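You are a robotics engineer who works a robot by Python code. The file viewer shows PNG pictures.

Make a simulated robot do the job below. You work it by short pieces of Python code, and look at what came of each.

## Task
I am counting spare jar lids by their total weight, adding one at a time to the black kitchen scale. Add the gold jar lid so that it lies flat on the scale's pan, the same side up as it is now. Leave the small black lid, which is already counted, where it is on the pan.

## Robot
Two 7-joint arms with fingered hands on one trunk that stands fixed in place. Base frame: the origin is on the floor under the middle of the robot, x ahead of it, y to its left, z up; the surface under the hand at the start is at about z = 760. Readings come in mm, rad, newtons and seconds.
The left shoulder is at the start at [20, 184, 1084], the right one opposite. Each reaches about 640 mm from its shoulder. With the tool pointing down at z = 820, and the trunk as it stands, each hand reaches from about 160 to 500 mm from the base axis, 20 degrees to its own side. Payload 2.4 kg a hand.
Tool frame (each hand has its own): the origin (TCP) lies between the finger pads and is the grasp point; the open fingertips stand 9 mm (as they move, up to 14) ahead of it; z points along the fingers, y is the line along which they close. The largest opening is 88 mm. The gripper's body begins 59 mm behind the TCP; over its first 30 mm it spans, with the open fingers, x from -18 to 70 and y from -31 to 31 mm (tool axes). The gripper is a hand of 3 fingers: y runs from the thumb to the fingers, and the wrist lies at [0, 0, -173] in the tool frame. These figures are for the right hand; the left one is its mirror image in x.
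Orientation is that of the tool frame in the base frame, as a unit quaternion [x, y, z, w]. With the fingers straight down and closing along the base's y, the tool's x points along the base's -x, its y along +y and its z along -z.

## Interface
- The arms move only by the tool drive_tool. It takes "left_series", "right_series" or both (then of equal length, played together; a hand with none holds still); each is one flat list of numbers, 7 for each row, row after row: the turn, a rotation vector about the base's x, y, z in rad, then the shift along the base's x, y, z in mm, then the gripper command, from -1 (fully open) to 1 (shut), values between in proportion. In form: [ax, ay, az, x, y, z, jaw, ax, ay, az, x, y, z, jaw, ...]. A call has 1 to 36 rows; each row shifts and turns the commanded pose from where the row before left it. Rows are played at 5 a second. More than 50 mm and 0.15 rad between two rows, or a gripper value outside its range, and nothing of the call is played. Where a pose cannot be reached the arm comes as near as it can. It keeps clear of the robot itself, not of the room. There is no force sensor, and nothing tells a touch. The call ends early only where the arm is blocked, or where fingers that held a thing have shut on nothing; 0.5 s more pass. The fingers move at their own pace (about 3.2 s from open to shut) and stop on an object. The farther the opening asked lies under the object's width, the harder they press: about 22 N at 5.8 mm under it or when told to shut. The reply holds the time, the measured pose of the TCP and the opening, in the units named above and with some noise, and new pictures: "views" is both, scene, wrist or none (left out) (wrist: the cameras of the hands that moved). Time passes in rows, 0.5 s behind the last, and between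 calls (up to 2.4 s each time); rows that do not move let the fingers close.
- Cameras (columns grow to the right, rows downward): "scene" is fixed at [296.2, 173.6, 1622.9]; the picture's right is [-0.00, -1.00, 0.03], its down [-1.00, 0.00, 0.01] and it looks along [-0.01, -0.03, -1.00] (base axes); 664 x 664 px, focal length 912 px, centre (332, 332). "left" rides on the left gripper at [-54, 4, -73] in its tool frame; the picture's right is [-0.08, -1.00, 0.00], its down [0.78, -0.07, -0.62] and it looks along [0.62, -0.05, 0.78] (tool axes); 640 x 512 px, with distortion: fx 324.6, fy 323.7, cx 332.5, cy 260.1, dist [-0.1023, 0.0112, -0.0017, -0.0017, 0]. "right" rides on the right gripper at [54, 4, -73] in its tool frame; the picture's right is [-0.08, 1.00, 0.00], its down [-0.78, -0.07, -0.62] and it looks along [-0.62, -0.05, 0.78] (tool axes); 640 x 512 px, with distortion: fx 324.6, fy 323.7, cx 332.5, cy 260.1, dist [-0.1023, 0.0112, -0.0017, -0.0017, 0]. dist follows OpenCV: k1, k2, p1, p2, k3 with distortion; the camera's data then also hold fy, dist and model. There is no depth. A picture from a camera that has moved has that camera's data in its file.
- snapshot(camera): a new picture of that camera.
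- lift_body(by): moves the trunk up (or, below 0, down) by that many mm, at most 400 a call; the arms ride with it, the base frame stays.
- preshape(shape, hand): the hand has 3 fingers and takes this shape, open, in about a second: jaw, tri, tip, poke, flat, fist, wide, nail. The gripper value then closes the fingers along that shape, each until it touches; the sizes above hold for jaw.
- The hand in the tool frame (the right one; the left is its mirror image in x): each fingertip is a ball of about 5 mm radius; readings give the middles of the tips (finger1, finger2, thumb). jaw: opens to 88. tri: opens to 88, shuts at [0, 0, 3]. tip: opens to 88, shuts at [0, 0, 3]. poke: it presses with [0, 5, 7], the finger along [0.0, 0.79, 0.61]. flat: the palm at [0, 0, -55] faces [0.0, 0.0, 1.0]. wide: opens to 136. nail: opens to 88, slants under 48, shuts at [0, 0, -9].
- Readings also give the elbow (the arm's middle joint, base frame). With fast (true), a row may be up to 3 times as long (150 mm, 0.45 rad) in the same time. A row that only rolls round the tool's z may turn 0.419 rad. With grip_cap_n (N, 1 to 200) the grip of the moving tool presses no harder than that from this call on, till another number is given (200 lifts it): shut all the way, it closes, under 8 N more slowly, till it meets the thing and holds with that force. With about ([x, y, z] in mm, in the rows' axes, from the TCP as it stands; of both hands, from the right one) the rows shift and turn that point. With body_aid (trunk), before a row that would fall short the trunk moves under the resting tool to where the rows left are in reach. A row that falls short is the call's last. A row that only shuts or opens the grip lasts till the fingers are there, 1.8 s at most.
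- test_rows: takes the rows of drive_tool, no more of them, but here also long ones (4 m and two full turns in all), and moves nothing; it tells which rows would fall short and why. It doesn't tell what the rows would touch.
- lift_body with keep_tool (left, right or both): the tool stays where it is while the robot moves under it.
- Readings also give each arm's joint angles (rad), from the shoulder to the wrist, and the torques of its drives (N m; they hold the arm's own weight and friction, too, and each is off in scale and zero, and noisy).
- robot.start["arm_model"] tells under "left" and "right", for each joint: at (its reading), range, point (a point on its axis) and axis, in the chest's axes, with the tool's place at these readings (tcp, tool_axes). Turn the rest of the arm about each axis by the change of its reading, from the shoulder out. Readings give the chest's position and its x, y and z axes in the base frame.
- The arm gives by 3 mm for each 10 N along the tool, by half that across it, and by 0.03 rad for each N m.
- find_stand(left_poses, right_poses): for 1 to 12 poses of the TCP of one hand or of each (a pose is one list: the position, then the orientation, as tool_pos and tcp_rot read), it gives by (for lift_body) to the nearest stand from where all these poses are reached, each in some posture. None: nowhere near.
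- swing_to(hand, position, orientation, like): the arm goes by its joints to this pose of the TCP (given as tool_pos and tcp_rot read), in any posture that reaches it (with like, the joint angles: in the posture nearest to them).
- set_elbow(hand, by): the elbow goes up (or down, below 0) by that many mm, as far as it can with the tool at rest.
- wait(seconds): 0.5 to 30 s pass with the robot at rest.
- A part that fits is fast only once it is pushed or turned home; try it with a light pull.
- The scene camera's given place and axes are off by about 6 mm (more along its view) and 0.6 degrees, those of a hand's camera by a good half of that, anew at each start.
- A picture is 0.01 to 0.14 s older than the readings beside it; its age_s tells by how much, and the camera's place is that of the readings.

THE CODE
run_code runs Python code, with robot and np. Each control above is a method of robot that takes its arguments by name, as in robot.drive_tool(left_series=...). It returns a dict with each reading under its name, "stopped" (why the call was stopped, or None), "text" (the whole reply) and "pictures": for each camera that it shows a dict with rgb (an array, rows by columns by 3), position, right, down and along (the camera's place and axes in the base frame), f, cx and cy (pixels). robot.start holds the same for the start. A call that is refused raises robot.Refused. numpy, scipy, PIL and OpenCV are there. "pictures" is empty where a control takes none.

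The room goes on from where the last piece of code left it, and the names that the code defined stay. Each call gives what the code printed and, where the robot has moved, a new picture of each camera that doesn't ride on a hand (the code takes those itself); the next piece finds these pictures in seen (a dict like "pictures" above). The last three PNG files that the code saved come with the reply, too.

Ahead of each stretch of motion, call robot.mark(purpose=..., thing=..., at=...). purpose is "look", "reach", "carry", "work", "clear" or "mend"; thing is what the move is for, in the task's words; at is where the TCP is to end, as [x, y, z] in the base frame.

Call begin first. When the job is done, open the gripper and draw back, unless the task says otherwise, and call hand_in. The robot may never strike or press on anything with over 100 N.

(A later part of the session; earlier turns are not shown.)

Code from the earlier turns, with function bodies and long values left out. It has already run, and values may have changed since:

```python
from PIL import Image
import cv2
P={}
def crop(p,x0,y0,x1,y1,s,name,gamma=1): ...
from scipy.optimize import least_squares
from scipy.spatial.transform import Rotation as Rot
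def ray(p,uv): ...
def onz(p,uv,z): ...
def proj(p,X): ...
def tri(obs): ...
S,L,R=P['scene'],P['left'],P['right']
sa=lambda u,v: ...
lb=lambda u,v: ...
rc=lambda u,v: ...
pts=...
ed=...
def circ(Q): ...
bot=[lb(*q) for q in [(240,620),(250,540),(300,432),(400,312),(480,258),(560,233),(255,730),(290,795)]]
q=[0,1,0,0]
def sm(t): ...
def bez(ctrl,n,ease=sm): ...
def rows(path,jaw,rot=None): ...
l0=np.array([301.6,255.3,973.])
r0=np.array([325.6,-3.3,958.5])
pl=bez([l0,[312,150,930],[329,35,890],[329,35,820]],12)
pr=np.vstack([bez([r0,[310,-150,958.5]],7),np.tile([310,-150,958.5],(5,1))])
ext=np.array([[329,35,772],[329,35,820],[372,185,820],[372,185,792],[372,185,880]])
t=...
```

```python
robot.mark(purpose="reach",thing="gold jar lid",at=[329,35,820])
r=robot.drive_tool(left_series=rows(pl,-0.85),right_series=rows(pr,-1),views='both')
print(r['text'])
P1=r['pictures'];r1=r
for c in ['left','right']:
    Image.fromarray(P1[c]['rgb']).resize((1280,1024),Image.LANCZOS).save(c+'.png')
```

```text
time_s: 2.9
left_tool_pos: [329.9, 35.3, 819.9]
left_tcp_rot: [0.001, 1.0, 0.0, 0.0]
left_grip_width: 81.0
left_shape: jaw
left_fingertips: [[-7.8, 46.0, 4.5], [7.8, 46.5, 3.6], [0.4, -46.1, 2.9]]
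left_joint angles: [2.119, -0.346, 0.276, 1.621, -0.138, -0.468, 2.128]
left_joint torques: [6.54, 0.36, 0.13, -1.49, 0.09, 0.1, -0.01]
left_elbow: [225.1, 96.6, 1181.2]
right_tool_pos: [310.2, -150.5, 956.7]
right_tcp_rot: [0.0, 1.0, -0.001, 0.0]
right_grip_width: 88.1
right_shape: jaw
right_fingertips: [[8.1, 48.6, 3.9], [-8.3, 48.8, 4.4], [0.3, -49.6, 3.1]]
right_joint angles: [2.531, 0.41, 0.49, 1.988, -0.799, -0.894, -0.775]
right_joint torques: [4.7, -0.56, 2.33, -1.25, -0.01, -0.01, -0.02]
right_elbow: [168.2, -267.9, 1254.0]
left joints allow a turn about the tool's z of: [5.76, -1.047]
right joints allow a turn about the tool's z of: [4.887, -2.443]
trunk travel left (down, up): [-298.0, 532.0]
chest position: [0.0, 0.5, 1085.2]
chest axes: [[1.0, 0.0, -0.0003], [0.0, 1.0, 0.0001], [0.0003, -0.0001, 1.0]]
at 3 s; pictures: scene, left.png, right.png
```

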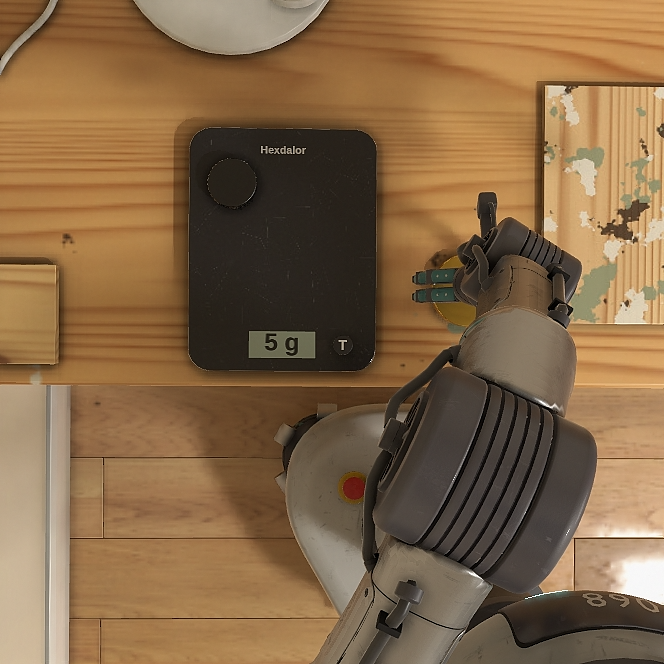

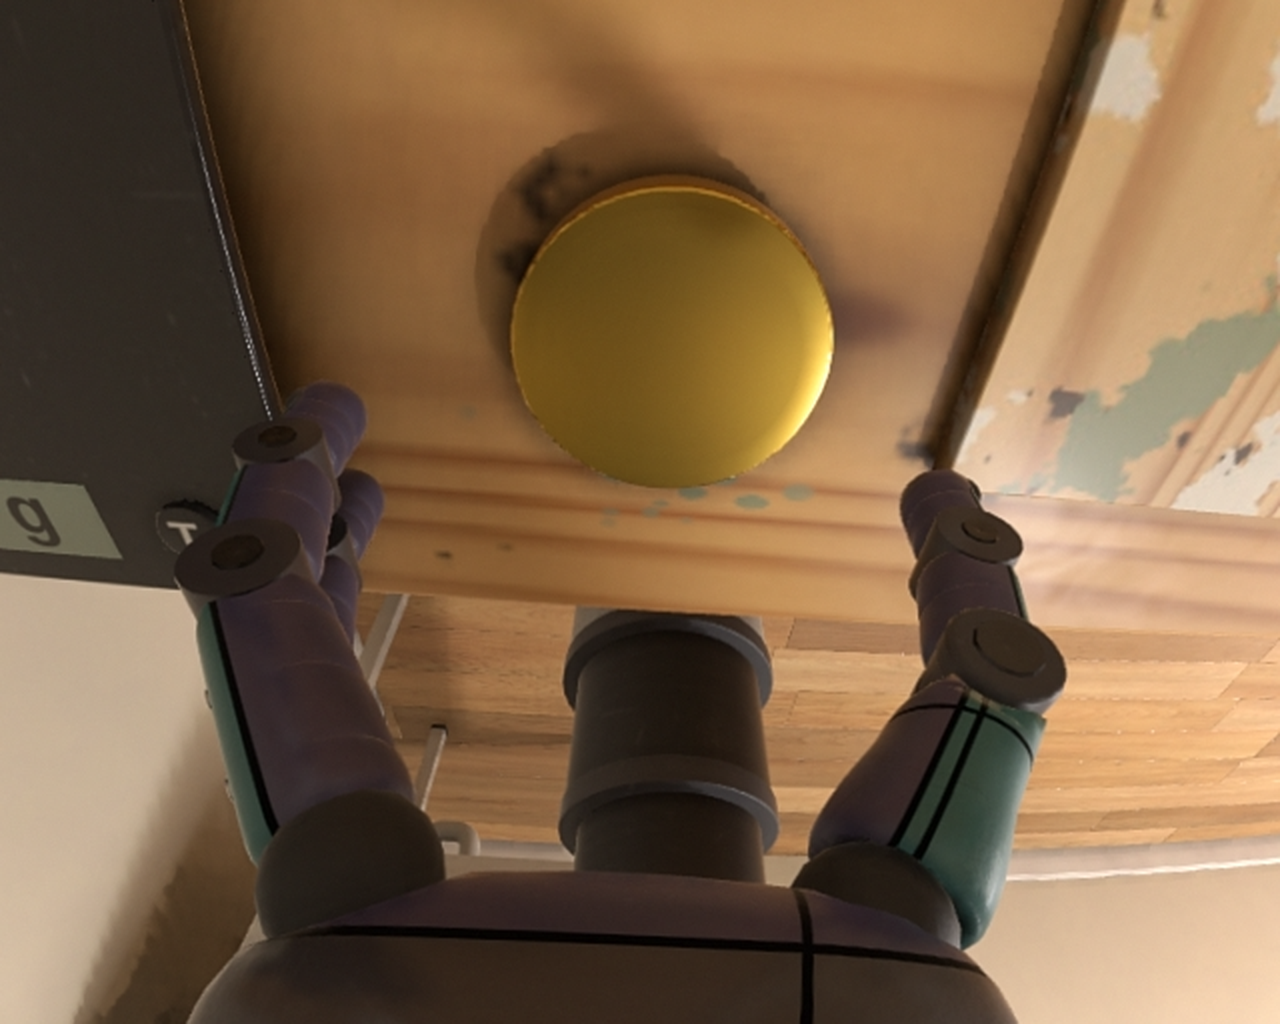

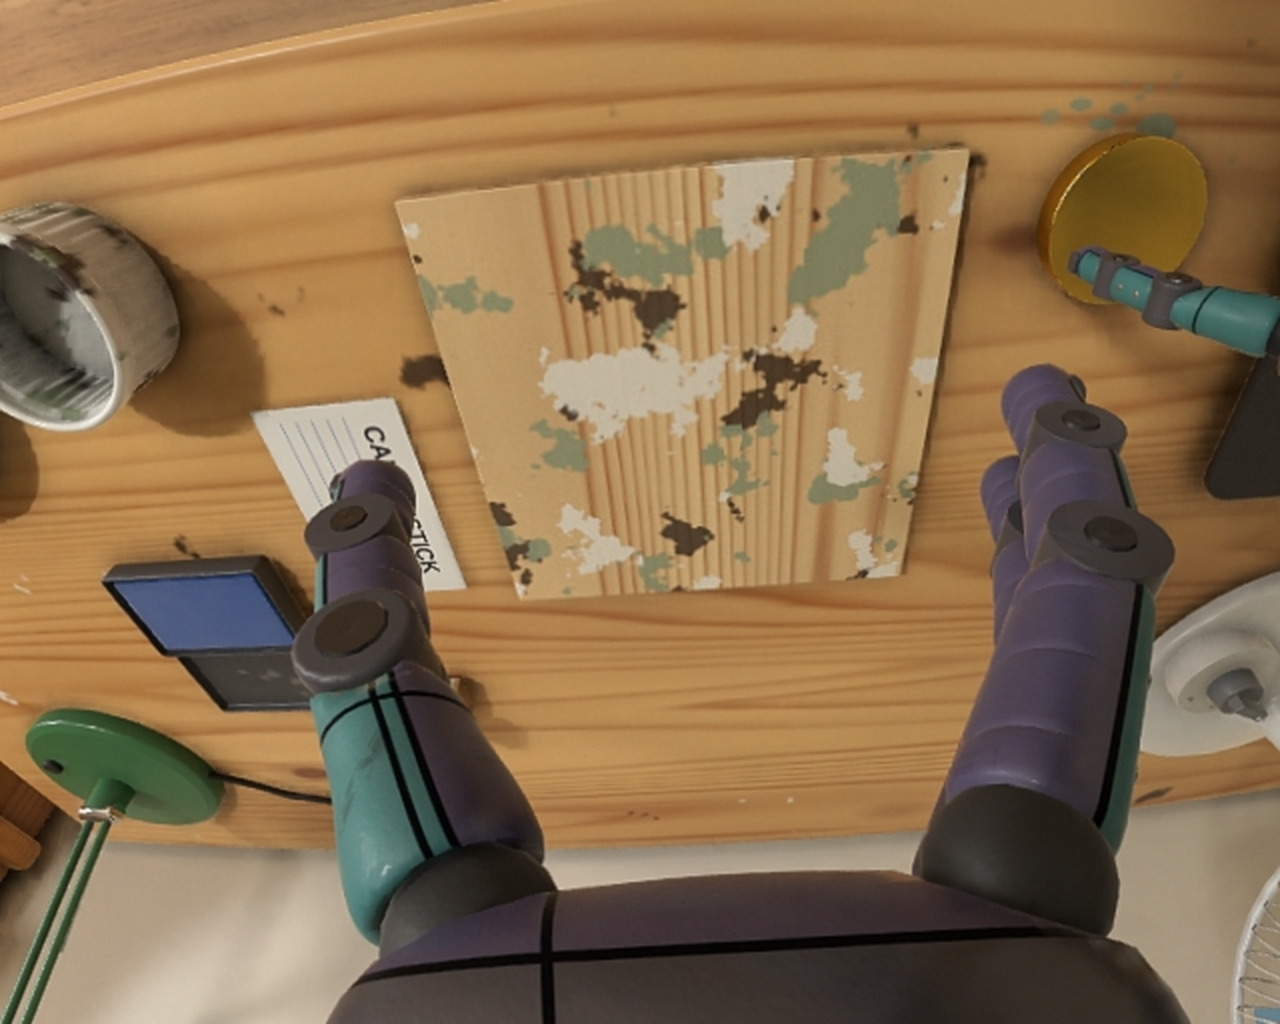

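```python
L1,R1=P1['left'],P1['right']
h=lambda u,v:(u/2,v/2)
new={'spot1':(h(797,492),h(1050,117)),'spot2':(h(751,501),h(1080,104.5))}
for k in new:
    a,b,c=pts[k];d,e=new[k]
    print(k,'LL',tri([(L,b),(L1,d)]),'RR',tri([(R,c),(R1,e)]),'all',tri([(L,b),(L1,d),(R,c),(R1,e)]))
print('dot',tri([(L,(270+915/4,661/4)),(L1,h(444,555))]))
print('dispTR',tri([(L,(270+641/4,512/4)),(L1,h(85,485))]),'BR',tri([(L,(270+614/4,625/4)),(L1,h(123,559))]))
e1=[h(*q) for q in [(670,187),(511,335),(834,345),(665,487),(560,230),(790,238),(560,448),(780,450)]]
for z in [768,770,772,774]:
    print(z,circ(np.array([onz(L1,q,z) for q in e1])),circ(np.array([onz(L,q,z) for q in ed['L']])))
def tips(r,hand='left'):
    return np.array(r[hand+'_tool_pos'])+Rot.from_quat(r[hand+'_tcp_rot']).apply(np.array(r[hand+'_fingertips'],float))
print(tips(r1),proj(L1,tips(r1))*2,proj(R1,tips(r1))*2,proj(R1,tips(r1,'right'))*2)
im=cv2.resize(L1['rgb'],None,fx=2,fy=2,interpolation=cv2.INTER_CUBIC)
for X in tips(r1):
    d=X-L1['position'];d/=np.linalg.norm(d);a=np.cross(d,[0,0,1]);a/=np.linalg.norm(a);b=np.cross(d,a)
    c=proj(L1,np.array([X+5.5*(a*np.cos(t)+b*np.sin(t)) for t in np.linspace(0,6.283,40)]))*2
    cv2.polylines(im,[c.round().astype(np.int32)],True,(0,255,0),1)
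Image.fromarray(im).save('a.png')
```

```text
spot1 LL (array([286.1,  -3.9, 755. ]), [0.9, 0.9]) RR (array([291.5,  -1.8, 757.6]), [0.7, 0.7]) all (array([289.8,  -1.8, 759.1]), [3.5, 0.2, 2.3, 1.1])
spot2 LL (array([282.2,   7.7, 755.2]), [1.0, 1.0]) RR (array([287.2,   9.7, 757.2]), [0.7, 0.7]) all (array([285.6,   9.4, 758.9]), [3.3, 0.4, 2.2, 1.0])
dot (array([255.7,  91.8, 755.1]), [1.1, 1.1])
dispTR (array([287. , 173.1, 773.6]), [1.0, 1.0]) BR (array([262.9, 173.2, 774.1]), [1.2, 1.2])
768 (array([327.3,  33.3]), np.float64(65.7), np.float64(0.24)) (array([325.2,  33.1]), np.float64(66.4), np.float64(0.44))
770 (array([328.2,  33.4]), np.float64(64.6), np.float64(0.24)) (array([325.4,  34.8]), np.float64(66.0), np.float64(0.44))
772 (array([329.1,  33.5]), np.float64(63.6), np.float64(0.23)) (array([325.6,  36.4]), np.float64(65.5), np.float64(0.44))
774 (array([330. ,  33.5]), np.float64(62.5), np.float64(0.23)) (array([325.8,  38. ]), np.float64(65.0), np.float64(0.43))
[[337.79198431  81.28430802 815.4       ]
 [322.19301551  81.81550698 816.3       ]
 [329.40780089 -10.7991078  817.        ]] [[330.79955895 408.53423133]
 [348.31623658 503.19644533]
 [969.03501633 508.94881877]] [[1303.00974567  281.90994916]
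 [1323.85593075  240.196879  ]
 [1082.94607953  264.86363173]] [[1011.20907183  398.19700998]
 [ 986.52606759  490.59188275]
 [ 344.66654668  494.6871031 ]]
at 3 s; pictures: a.png
```

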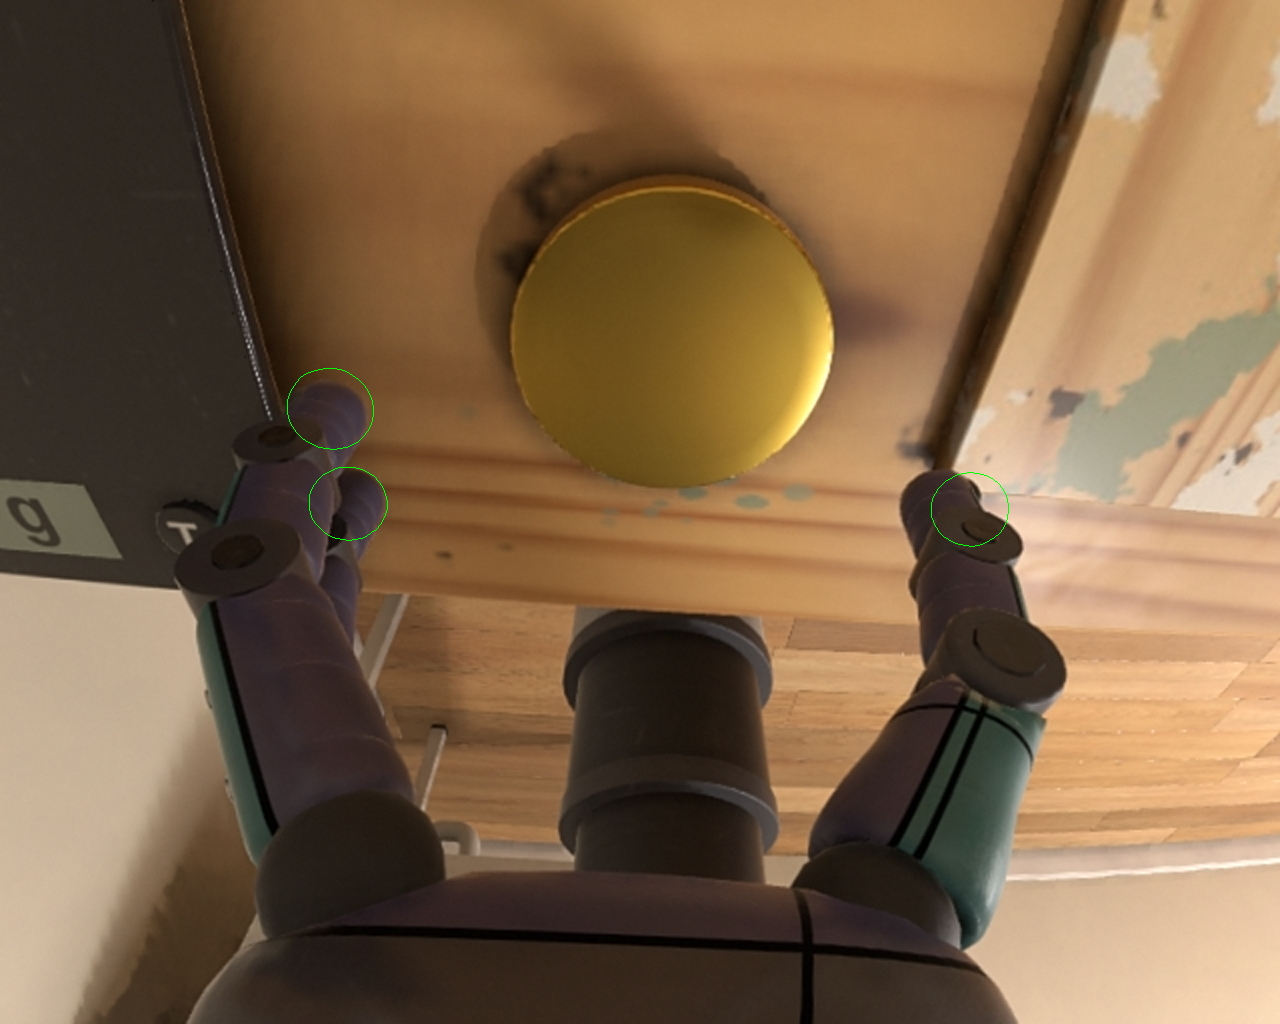

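```python
def ortho(p,z,x0=230,x1=620,y0=-260,y1=480,s=1.5):
    xs=np.arange(x1,x0,-1/s);ys=np.arange(y1,y0,-1/s)
    X,Y=np.meshgrid(xs,ys,indexing='ij');W=np.c_[X.ravel(),Y.ravel(),np.full(X.size,z)]
    uv=fproj(p,W).reshape(*X.shape,2).astype(np.float32)-0.5
    return cv2.remap(p['rgb'],uv[...,0],uv[...,1],cv2.INTER_CUBIC),xs,ys
def fproj(p,W):
    X=np.atleast_2d(W)-p['position'];z=X@p['along'];x=X@p['right']/z;y=X@p['down']/z
    bad=(z<1)|(x*x+y*y>3.2)
    if 'dist' in p:
        k1,k2,p1,p2,_=p['dist'];r2=x*x+y*y;k=1+k1*r2+k2*r2*r2
        x,y=x*k+2*p1*x*y+p2*(r2+2*x*x),y*k+p1*(r2+2*y*y)+2*p2*x*y
    o=np.c_[p['cx']+p['f']*x,p['cy']+p.get('fy',p['f'])*y];o[bad]=-100
    return o
S1=seen['scene']
views={'S':S,'S1':S1,'L':L,'L1':L1,'R':R,'R1':R1}
O={k:ortho(p,759)[0] for k,p in views.items()}
Image.fromarray(np.vstack([np.hstack([O['S'],O['S1']]),np.hstack([O['L'],O['L1']]),np.hstack([O['R'],O['R1']])])).save('a.png')
def c2(p,boxes,name):
    Image.fromarray(np.hstack([cv2.resize((255*(p['rgb'][y:y+100,x:x+70]/255)**0.7).astype(np.uint8),None,fx=8,fy=8,interpolation=cv2.INTER_CUBIC) for x,y in boxes])).save(name)
c2(L1,[(130,180),(440,200)],'b.png');c2(R1,[(150,200),(480,170)],'c.png')
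```

```text
at 3 s; pictures: b.png, c.png
```

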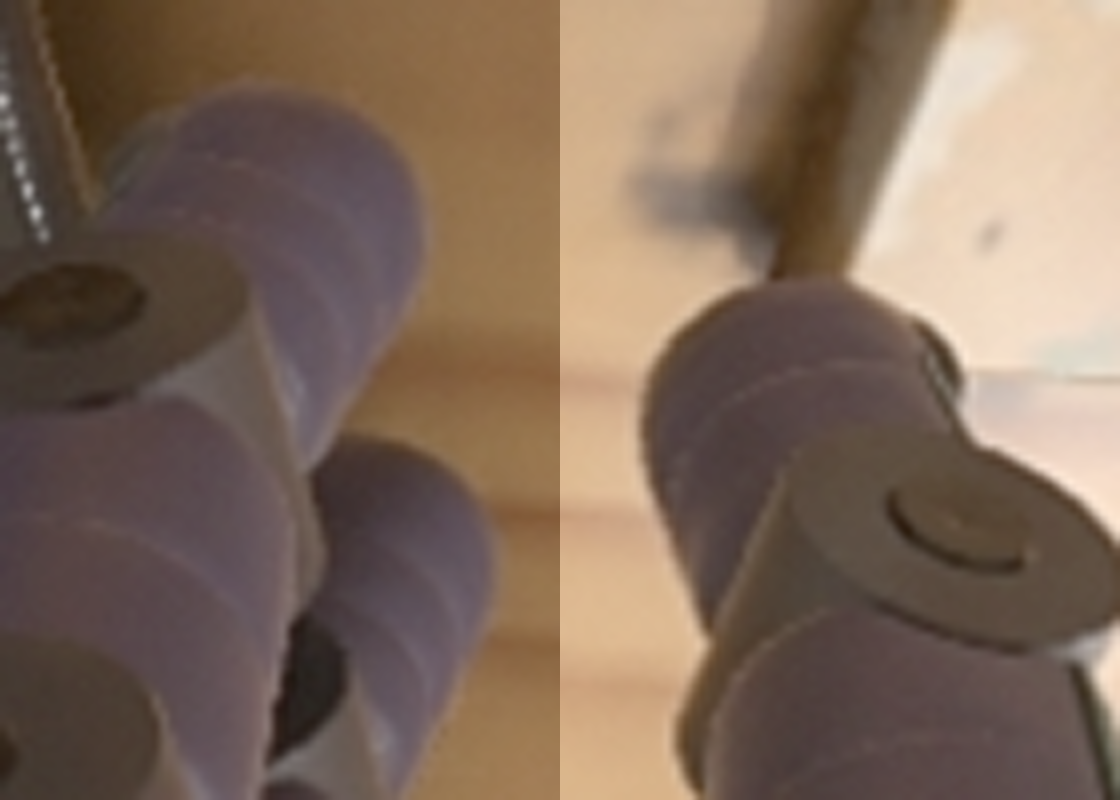

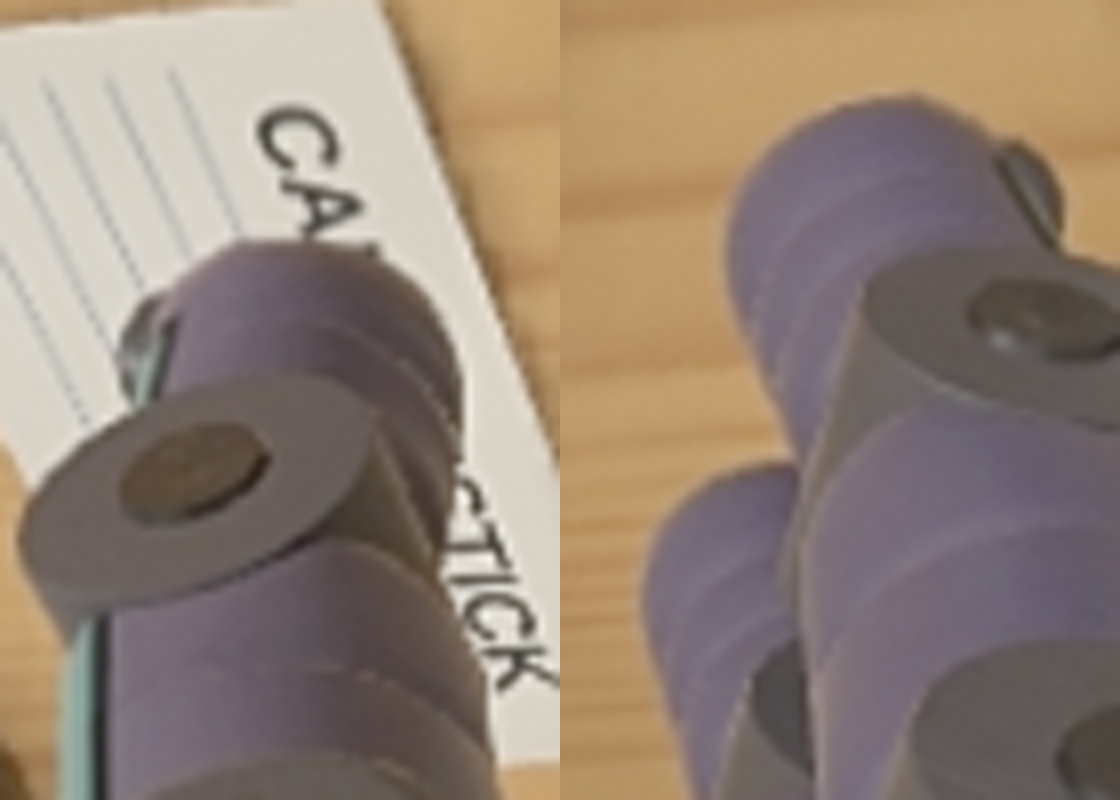

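```python
lq=lambda u,v:(270+u/4,v/4); rq=lambda u,v:(460+u/4,v/4); sq=lambda u,v:(170+u/4,110+v/4)
F=[ # (group, observations)
('t',{'S':pts['spot1'][0],'L':pts['spot1'][1],'R':pts['spot1'][2],'L1':new['spot1'][0],'R1':new['spot1'][1]}),
('t',{'S':pts['spot2'][0],'L':pts['spot2'][1],'R':pts['spot2'][2],'L1':new['spot2'][0],'R1':new['spot2'][1]}),
('t',{'S':pts['spot3'][0],'L':pts['spot3'][1],'R':pts['spot3'][2],'L1':h(692,492),'R1':h(1119,109)}),
('t',{'S':h(805,731),'L':lq(915,661),'L1':h(444,555),'R1':h(1251,43)}),
('t',{'S':sa(42,675),'L':lb(75,692),'L1':h(469,411),'R':rc(985,258)}),
('t',{'S':h(1123,659),'R':h(519,119),'R1':h(913,131)}),
('t',{'S':h(71,757),'L':h(283,300)}),
('t',{'R':h(114,400),'R1':h(392,398)}),
('t',{'R':h(231,582),'R1':h(466,588)}),
('s',{'S':sq(583,886),'L':lq(641,512),'R':rq(479,151),'L1':h(85,485)}),
('s',{'S':sq(582,994),'L':lq(614,625),'L1':h(123,559)}),
('s',{'S':sq(316,884),'L':lq(352,480)}),
('s',{'S':sq(314,992),'L':lq(337,597)}),
('T',{'S':sq(690,929),'L':lq(745,568),'R':rq(369,98),'L1':h(181,527)}),
('b',{'S':sa(1064,745),'R':h(570,131),'R1':h(968,149)}),
('b',{'S':h(1090,171),'R':h(638,572),'R1':h(901,575)}),
('b',{'R':h(61,218),'R1':h(396,201)}),
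('b',{'R':h(530,213),'R1':h(908,225),'L1':h(1065,402)}),
]
sil={'L1':[(0,[(130+u/8,180+v/8) for u,v in [(290,88),(380,130),(427,230)]]),(1,[(130+u/8,180+v/8) for u,v in [(370,434),(455,472),(497,560)]]),(2,[(440+(u-560)/8,200+v/8) for u,v in [(785,280),(690,322),(641,420)]])],
'R1':[(2,[(150+u/8,200+v/8) for u,v in [(310,242),(410,285),(462,390)]]),(0,[(480+(u-560)/8,170+v/8) for u,v in [(865,100),(770,150),(727,245)]]),(1,[(480+(u-560)/8,170+v/8) for u,v in [(770,463),(680,510),(643,600)]])]}
TP={'L1':tips(r1),'R1':tips(r1,'right')};rad=[5.2,5.2,5.8]
def adj(p,e,j=np.zeros(6)):
    B=np.c_[p['right'],p['down'],p['along']];B2=Rot.from_rotvec(j[3:]).as_matrix()@B@Rot.from_rotvec(e[3:]).as_matrix()
    q=dict(p);q['position']=p['position']+B@e[:3]+j[:3];q['right'],q['down'],q['along']=B2.T;return q
G=['t','s','T','b'];VK=['L','L1','R','R1']
def unpack(x):
    E=dict(zip('SLR',x[:18].reshape(3,6)));J=dict(zip(VK,x[18:42].reshape(4,6)));Z=dict(zip(G,x[42:46]));XY=x[46:].reshape(-1,2)
    V={k:adj(views[k],E[k[0]],J.get(k,np.zeros(6))) for k in views}
    return E,J,Z,XY,V
def res(x):
    E,J,Z,XY,V=unpack(x);o=[]
    for (g,ob),xy in zip(F,XY):
        for k,uv in ob.items():o+=list((fproj(V[k],[*xy,Z[g]])[0]-uv)/0.45)
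    for k in sil:
        for i,us in sil[k]:
            for uv in us:
                a,d=ray(V[k],uv);o.append((np.linalg.norm(np.cross(TP[k][i]-a,d))-rad[i])/0.9)
    o+=list(E['S']/[5,5,9,.008,.008,.008])
    for k in 'LR':o+=list(E[k]/[2.5,2.5,4,.005,.005,.005])
    for k in VK:o+=list(J[k]/[.4,.4,.4,.001,.001,.001])
    return np.array(o)
z0=dict(t=759,s=779,T=781,b=770)
x0=np.r_[np.zeros(42),[z0[g] for g in G],np.array([onz(views[list(ob)[0]],list(ob.values())[0],z0[g])[:2] for g,ob in F]).ravel()]
s=least_squares(res,x0,x_scale='jac',diff_step=None);E,J,Z,XY,V=unpack(s.x)
sd=np.sqrt(np.diag(np.linalg.inv(s.jac.T@s.jac)))
np.set_printoptions(suppress=True,precision=3)
print(2*s.cost,len(s.fun)-len(s.x),E,Z,sd[42:46])
for z in [768,770,772]:
    print(z,[(k,circ(np.array([onz(V[k],q,z) for q in e]))[:2]) for k,e in [('S',ed['S']),('L',ed['L']),('R',ed['R']),('L1',e1)]])
print('scale',[onz(V['S'],q,Z['s']).round() for q in [(190,250),(376,250),(283,128),(283,371),(283,331)]],'black',onz(V['S'],(232,183),Z['s']+15))
```

```text
1300.8632031856994 94 {'S': array([-3.428, -2.817, 24.953, -0.005, -0.005, -0.   ]), 'L': array([ 3.142,  1.717, -1.188,  0.016, -0.009,  0.001]), 'R': array([-6.225,  1.215,  0.948,  0.017,  0.007,  0.014])} {'t': np.float64(756.4067473128576), 's': np.float64(775.9723542780412), 'T': np.float64(778.5391297675269), 'b': np.float64(765.3402561170004)} [0.701 0.679 0.691 0.728]
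768 [('S', (array([328.1,  32.4]), np.float64(66.5))), ('L', (array([328.2,  31.8]), np.float64(66.1))), ('R', (array([328.5,  32.4]), np.float64(67.0))), ('L1', (array([328.1,  32. ]), np.float64(66.2)))]
770 [('S', (array([328. ,  32.8]), np.float64(66.3))), ('L', (array([328.4,  33.4]), np.float64(65.6))), ('R', (array([328.1,  32.1]), np.float64(66.5))), ('L1', (array([328.9,  32.1]), np.float64(65.1)))]
772 [('S', (array([328. ,  33.1]), np.float64(66.2))), ('L', (array([328.6,  35. ]), np.float64(65.1))), ('R', (array([327.7,  31.9]), np.float64(66.0))), ('L1', (array([329.8,  32.2]), np.float64(64.1)))]
scale [array([364., 284., 776.]), array([364., 117., 776.]), array([473., 201., 776.]), array([255., 201., 776.]), array([291., 201., 776.])] black [421.569 245.416 790.972]
at 3 s; pictures: none, as the robot has not moved
```

```python
s=least_squares(res,x0,x_scale='jac',loss='soft_l1');s=least_squares(res,s.x,x_scale='jac',loss='cauchy',f_scale=2);E,J,Z,XY,V=unpack(s.x)
for (g,ob),xy in zip(F,XY):print(g,{k:(fproj(V[k],[*xy,Z[g]])[0]-uv).round(1).tolist() for k,uv in ob.items()})
print(s.fun[-60:-42].round(1));print(E,Z)
for z in [768,770,772]:
    print(z,[(k,circ(np.array([onz(V[k],q,z) for q in e]))[:2]) for k,e in [('S',ed['S']),('L',ed['L']),('R',ed['R']),('L1',e1)]])
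```

```text
t {'S': [-0.4, -0.0], 'L': [0.2, -0.1], 'R': [0.1, -0.2], 'L1': [0.2, -0.1], 'R1': [0.1, -0.1]}
t {'S': [-0.1, -0.1], 'L': [-0.0, -0.0], 'R': [0.1, -0.0], 'L1': [0.3, 0.1], 'R1': [0.3, 0.1]}
t {'S': [-0.2, 0.1], 'L': [-0.1, 0.1], 'R': [0.1, -0.0], 'L1': [0.0, -0.1], 'R1': [-0.4, 0.0]}
t {'S': [0.0, -0.1], 'L': [-0.1, -0.1], 'L1': [0.0, 0.0], 'R1': [22.6, -5.8]}
t {'S': [0.3, 0.1], 'L': [-0.0, 0.2], 'L1': [-0.2, -0.1], 'R': [-0.2, 0.1]}
t {'S': [0.3, 0.0], 'R': [0.1, -0.2], 'R1': [0.1, 0.2]}
t {'S': [0.2, 0.3], 'L': [-0.2, -0.3]}
t {'R': [-0.1, -0.2], 'R1': [0.1, 0.2]}
t {'R': [0.1, -0.2], 'R1': [-0.1, 0.2]}
s {'S': [-0.2, 0.1], 'L': [0.1, 0.0], 'R': [-0.4, 0.1], 'L1': [-0.2, 0.2]}
s {'S': [-0.3, -0.3], 'L': [-0.2, -0.3], 'L1': [0.3, 0.2]}
s {'S': [-0.1, 0.0], 'L': [0.1, -0.0]}
s {'S': [0.1, 0.0], 'L': [-0.1, -0.0]}
T {'S': [-0.1, -1.0], 'L': [0.1, 0.4], 'R': [0.2, -0.2], 'L1': [0.1, -0.2]}
b {'S': [0.6, 0.1], 'R': [0.0, 0.4], 'R1': [0.4, -0.2]}
b {'S': [-0.0, 0.2], 'R': [0.7, -0.0], 'R1': [-0.7, 0.2]}
b {'R': [-0.2, -0.2], 'R1': [0.2, 0.2]}
b {'R': [-0.3, 0.3], 'R1': [-0.2, -0.1], 'L1': [-0.4, -0.0]}
[-1.  -0.5  0.3  0.3  0.8  1.   0.4  0.3  0.1 -0.1 -0.1  0.1 -0.2 -0.4
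 -0.3  0.5 -0.2 -0.6]
{'S': array([-5.92 , -1.11 , 17.449, -0.003, -0.001, -0.007]), 'L': array([ 3.014,  0.636, -4.274,  0.006, -0.002, -0.003]), 'R': array([-4.165, -0.351, -0.735,  0.002, -0.003,  0.003])} {'t': np.float64(757.7655007882787), 's': np.float64(776.9670635378128), 'T': np.float64(779.6276562407169), 'b': np.float64(765.8349584004666)}
768 [('S', (array([329.3,  30.6]), np.float64(67.2))), ('L', (array([329.3,  29.5]), np.float64(66.9))), ('R', (array([329.8,  31.2]), np.float64(67.4))), ('L1', (array([328.9,  30.7]), np.float64(67.4)))]
770 [('S', (array([329.3,  31. ]), np.float64(67.0))), ('L', (array([329.5,  31.1]), np.float64(66.4))), ('R', (array([329.4,  30.9]), np.float64(66.9))), ('L1', (array([329.7,  30.7]), np.float64(66.3)))]
772 [('S', (array([329.2,  31.3]), np.float64(66.8))), ('L', (array([329.7,  32.8]), np.float64(65.9))), ('R', (array([328.9,  30.7]), np.float64(66.4))), ('L1', (array([330.6,  30.8]), np.float64(65.3)))]
at 3 s; pictures: none, as the robot has not moved
```

```python
robot.mark(purpose="reach",thing="gold jar lid",at=[329.5,31,769.2])
p=bez([[329.7,35.2,819.9],[329.5,31,800],[329.5,31,785],[329.5,31,769.2]],6)
r=robot.drive_tool(left_series=rows(p,-0.85)+[0,0,0,0,0,0,1],grip_cap_n=10,views='both')
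print(r['text']);r2=r
L2=r['pictures']['left'];R2=robot.snapshot(camera='right')['pictures']['right']
Image.fromarray(L2['rgb']).resize((1280,1024),Image.LANCZOS).save('left.png');crop(R2,480,20,640,200,6,'right.png')
```

```text
time_s: 6.3
left_tool_pos: [328.4, 28.8, 769.0]
left_tcp_rot: [0.001, 1.0, 0.0, 0.0]
left_grip_width: 60.0
left_shape: jaw
left_fingertips: [[-8.4, 35.1, 4.3], [8.0, 34.8, 4.1], [-0.3, -37.4, 3.7]]
left_joint angles: [1.911, -0.33, 0.274, 1.501, -0.379, -0.421, 2.316]
left_joint torques: [7.2, 0.21, 0.76, -1.35, 0.04, 0.01, 0.03]
left_elbow: [241.2, 103.0, 1134.8]
right_tool_pos: [310.3, -150.4, 956.7]
right_tcp_rot: [0.0, 1.0, -0.001, 0.0]
right_grip_width: 88.1
right_shape: jaw
right_fingertips: [[8.1, 48.6, 3.9], [-8.3, 48.8, 4.4], [0.3, -49.6, 3.1]]
right_joint angles: [2.534, 0.41, 0.492, 1.988, -0.798, -0.897, -0.777]
right_joint torques: [4.85, -0.65, 2.29, -1.22, 0.01, 0.01, -0.03]
right_elbow: [167.1, -268.4, 1254.8]
left joints allow a turn about the tool's z of: [5.76, -0.873]
trunk travel left (down, up): [-298.0, 532.0]
chest position: [0.6, 0.6, 1083.4]
chest axes: [[1.0, 0.0, -0.0003], [0.0, 1.0, 0.0001], [0.0003, -0.0001, 1.0]]
at 6 s; pictures: scene, left.png, right.png
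```

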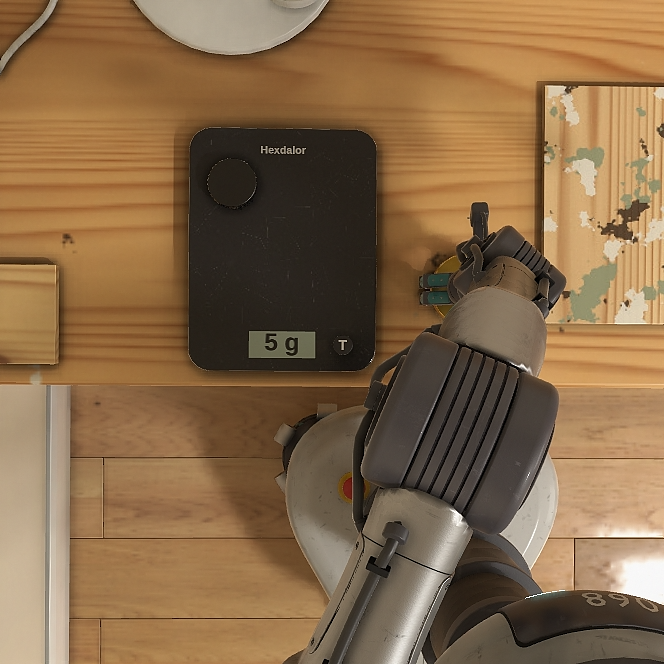

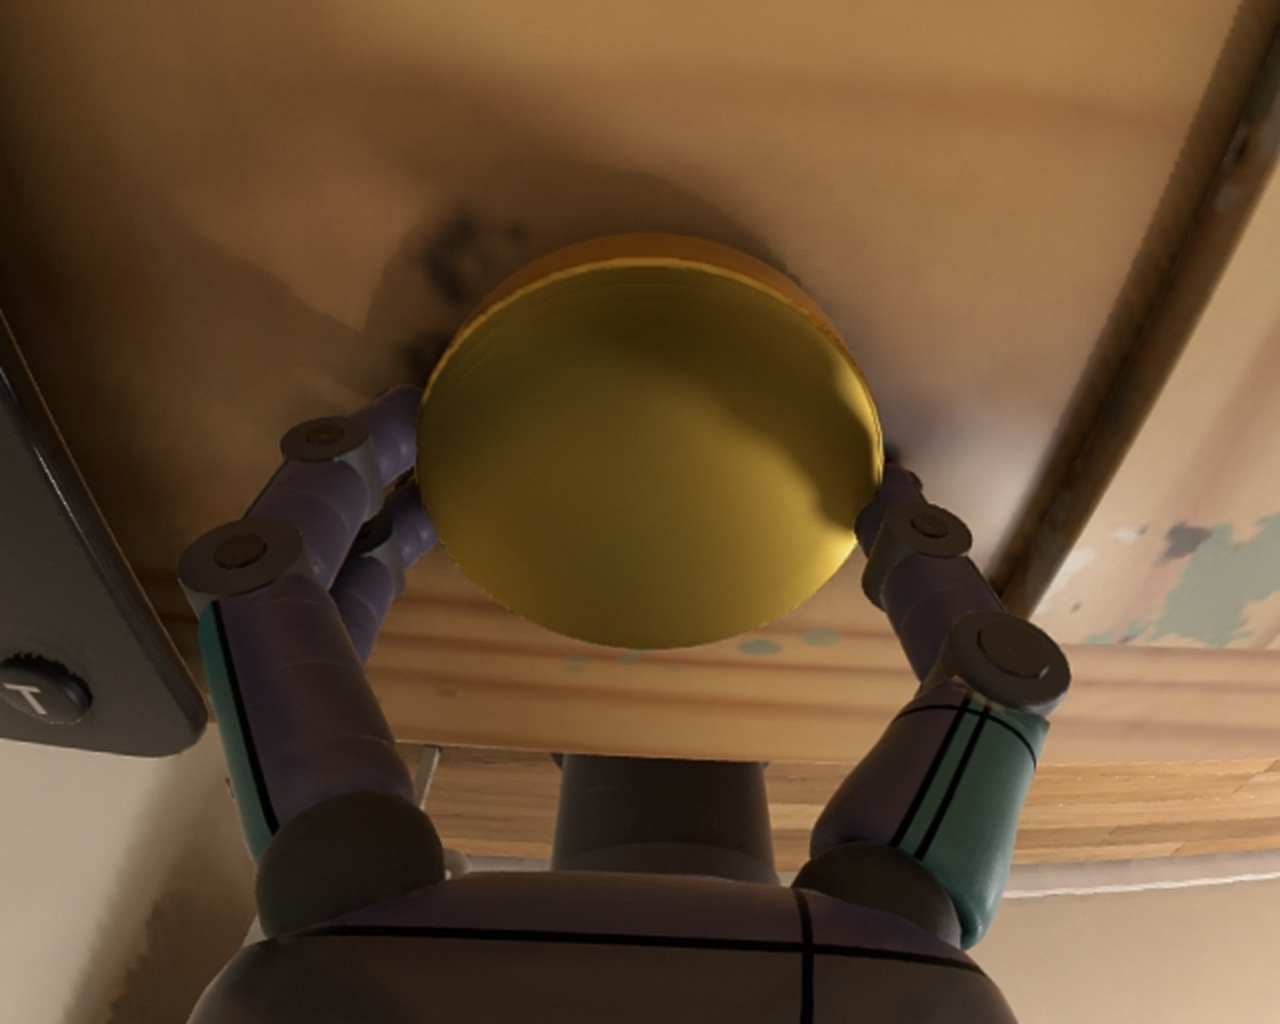

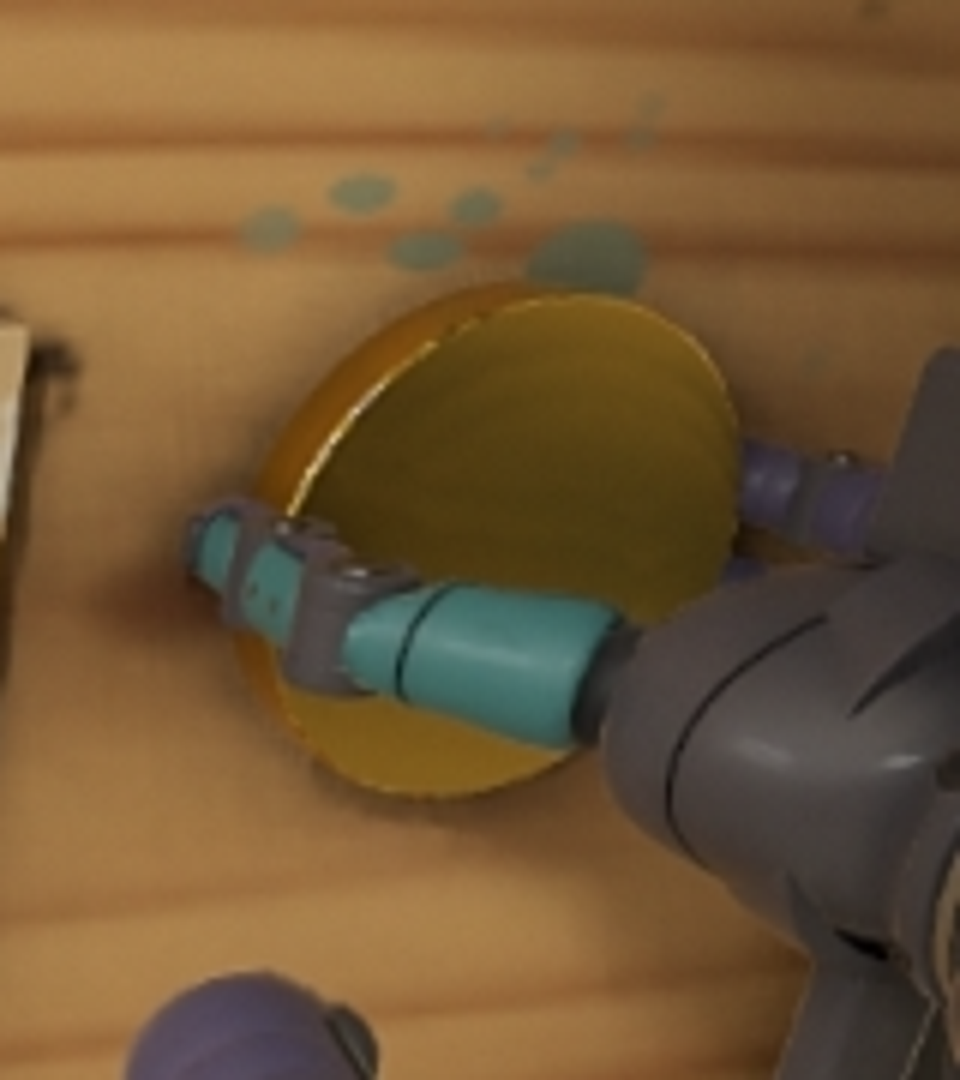

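```python
robot.mark(purpose="carry",thing="gold jar lid",at=[366,183,800])
a=np.array([328.6,29.5,769.])
p=bez([a,a+[0,0,55],[335,55,840],[366,183,850],[366,183,800]],13)
r=robot.drive_tool(left_series=rows(p,1),views='both')
print(r['text']);r3=r
L3=r['pictures']['left'];R3=robot.snapshot(camera='right')['pictures']['right']
Image.fromarray(L3['rgb']).resize((1280,1024),Image.LANCZOS).save('left.png')
```

```text
time_s: 9.3
left_tool_pos: [367.1, 184.8, 799.8]
left_tcp_rot: [0.001, 1.0, 0.0, 0.0]
left_grip_width: 59.4
left_shape: jaw
left_fingertips: [[-8.4, 35.1, 4.3], [8.0, 34.8, 4.1], [-0.3, -37.4, 3.7]]
left_joint angles: [1.993, 0.162, 0.176, 1.564, -0.501, -0.489, 1.946]
left_joint torques: [7.37, -1.38, 1.03, -1.73, 0.09, 0.07, 0.07]
left_elbow: [245.7, 219.6, 1157.4]
right_tool_pos: [310.3, -150.3, 956.7]
right_tcp_rot: [0.0, 1.0, -0.001, 0.0]
right_grip_width: 88.1
right_shape: jaw
right_fingertips: [[8.1, 48.6, 3.9], [-8.3, 48.8, 4.4], [0.3, -49.6, 3.1]]
right_joint angles: [2.531, 0.41, 0.49, 1.988, -0.799, -0.892, -0.775]
right_joint torques: [4.83, -0.67, 2.28, -1.16, 0.0, 0.0, -0.04]
right_elbow: [168.6, -269.0, 1257.9]
left joints allow a turn about the tool's z of: [5.411, -2.094]
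trunk travel left (down, up): [-298.0, 532.0]
chest position: [0.6, -0.3, 1084.1]
chest axes: [[1.0, 0.0, -0.0003], [0.0, 1.0, 0.0], [0.0003, 0.0, 1.0]]
at 9 s; pictures: scene, left.png
```

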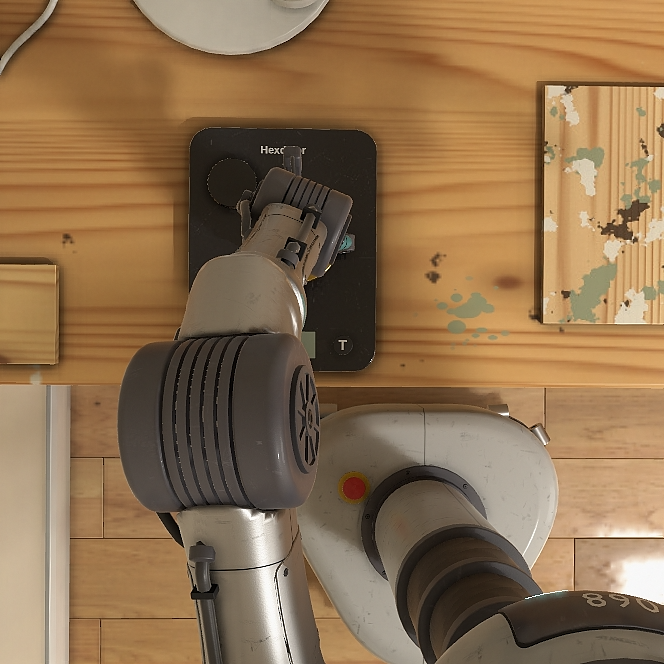

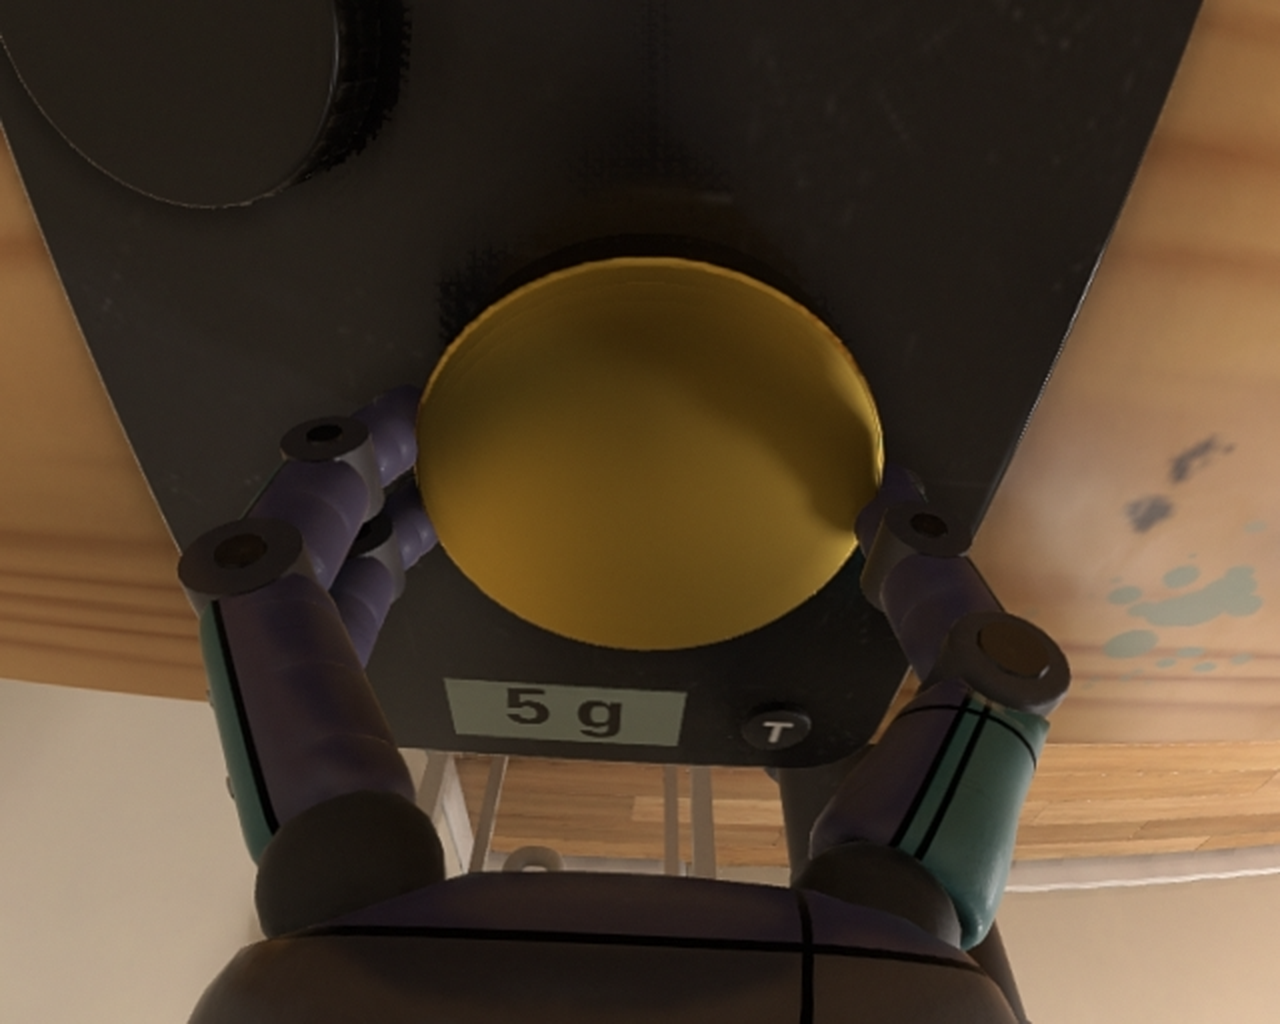

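```python
robot.mark(purpose="carry",thing="gold jar lid",at=[367,184,788])
r=robot.drive_tool(left_series=[0,0,0,0,0,-5,1, 0,0,0,0,0,-4.5,1, 0,0,0,0,0,-2.3,1],views='wrist')
print(r['left_tool_pos'],r['left_grip_width'],r['left_joint torques'])
L4=robot.snapshot(camera='left')['pictures']['left']
Image.fromarray(L4['rgb']).resize((1280,1024),Image.LANCZOS).save('left.png')
```

```text
[366.8, 184.6, 789.4] 59.4 [7.38, -1.33, 0.88, -1.65, 0.05, 0.09, 0.04]
at 10 s; pictures: scene, left.png
```

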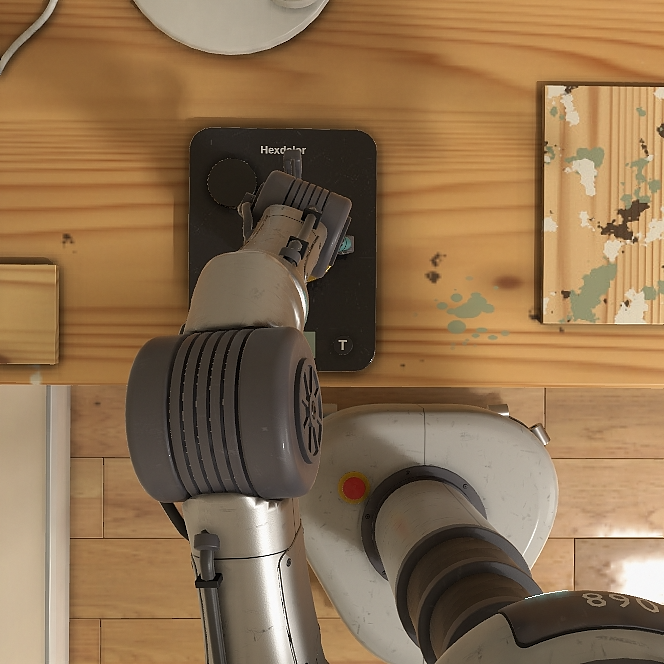

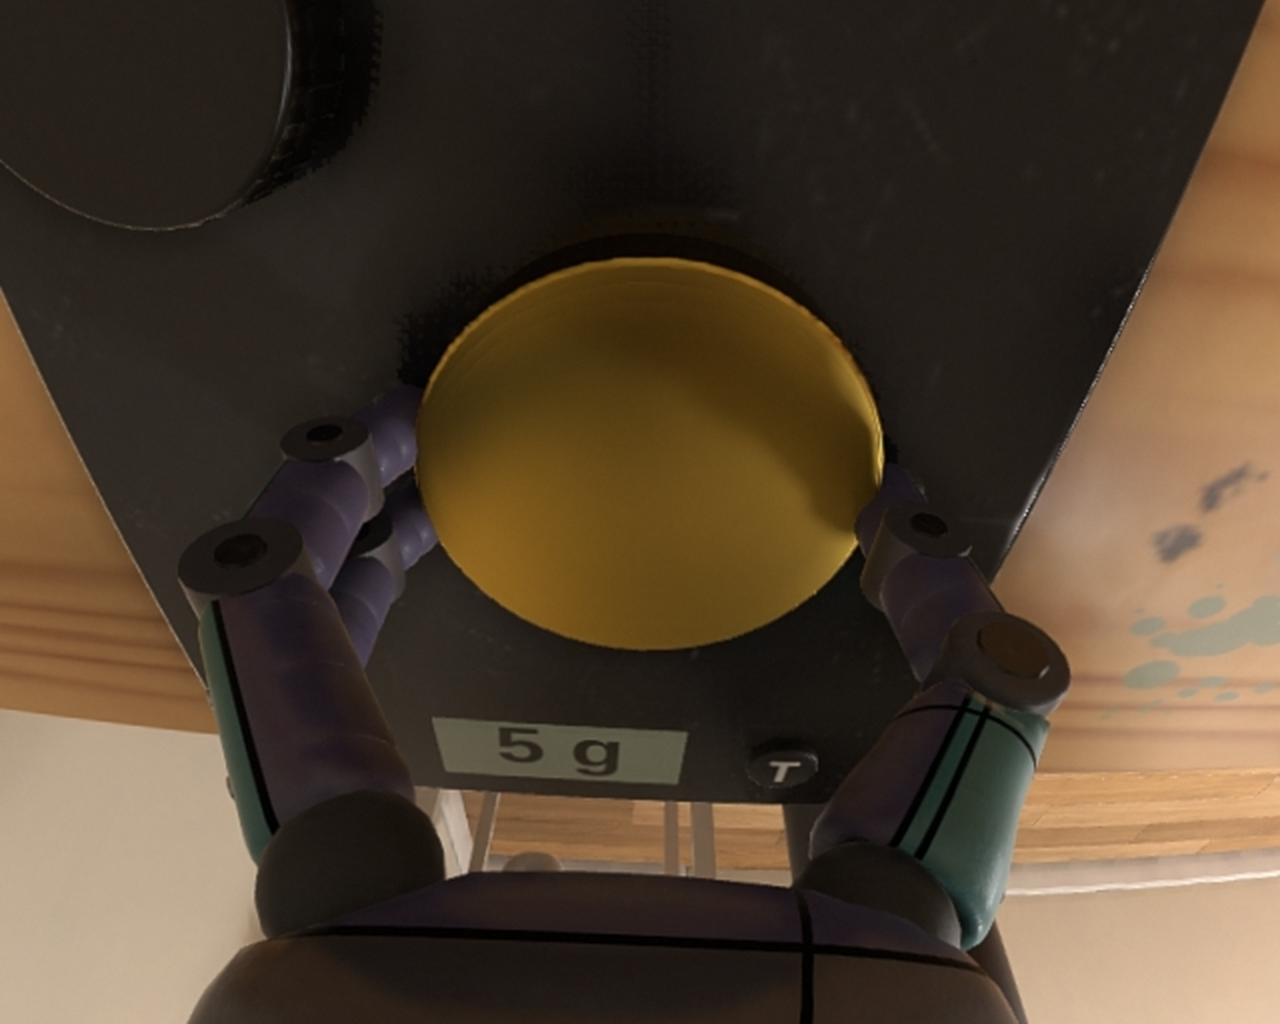

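```python
r=robot.drive_tool(left_series=[0,0,0,0,0,-2.2,1],views='wrist')
print(r['left_tool_pos'],r['left_grip_width'],r['left_joint torques'])
L4=robot.snapshot(camera='left')['pictures']['left']
Image.fromarray(L4['rgb']).resize((1280,1024),Image.LANCZOS).save('left.png')
```

```text
[366.3, 185.7, 787.4] 59.4 [6.45, -1.32, 0.62, -1.43, 0.14, 0.2, 0.07]
at 10 s; pictures: scene, left.png
```

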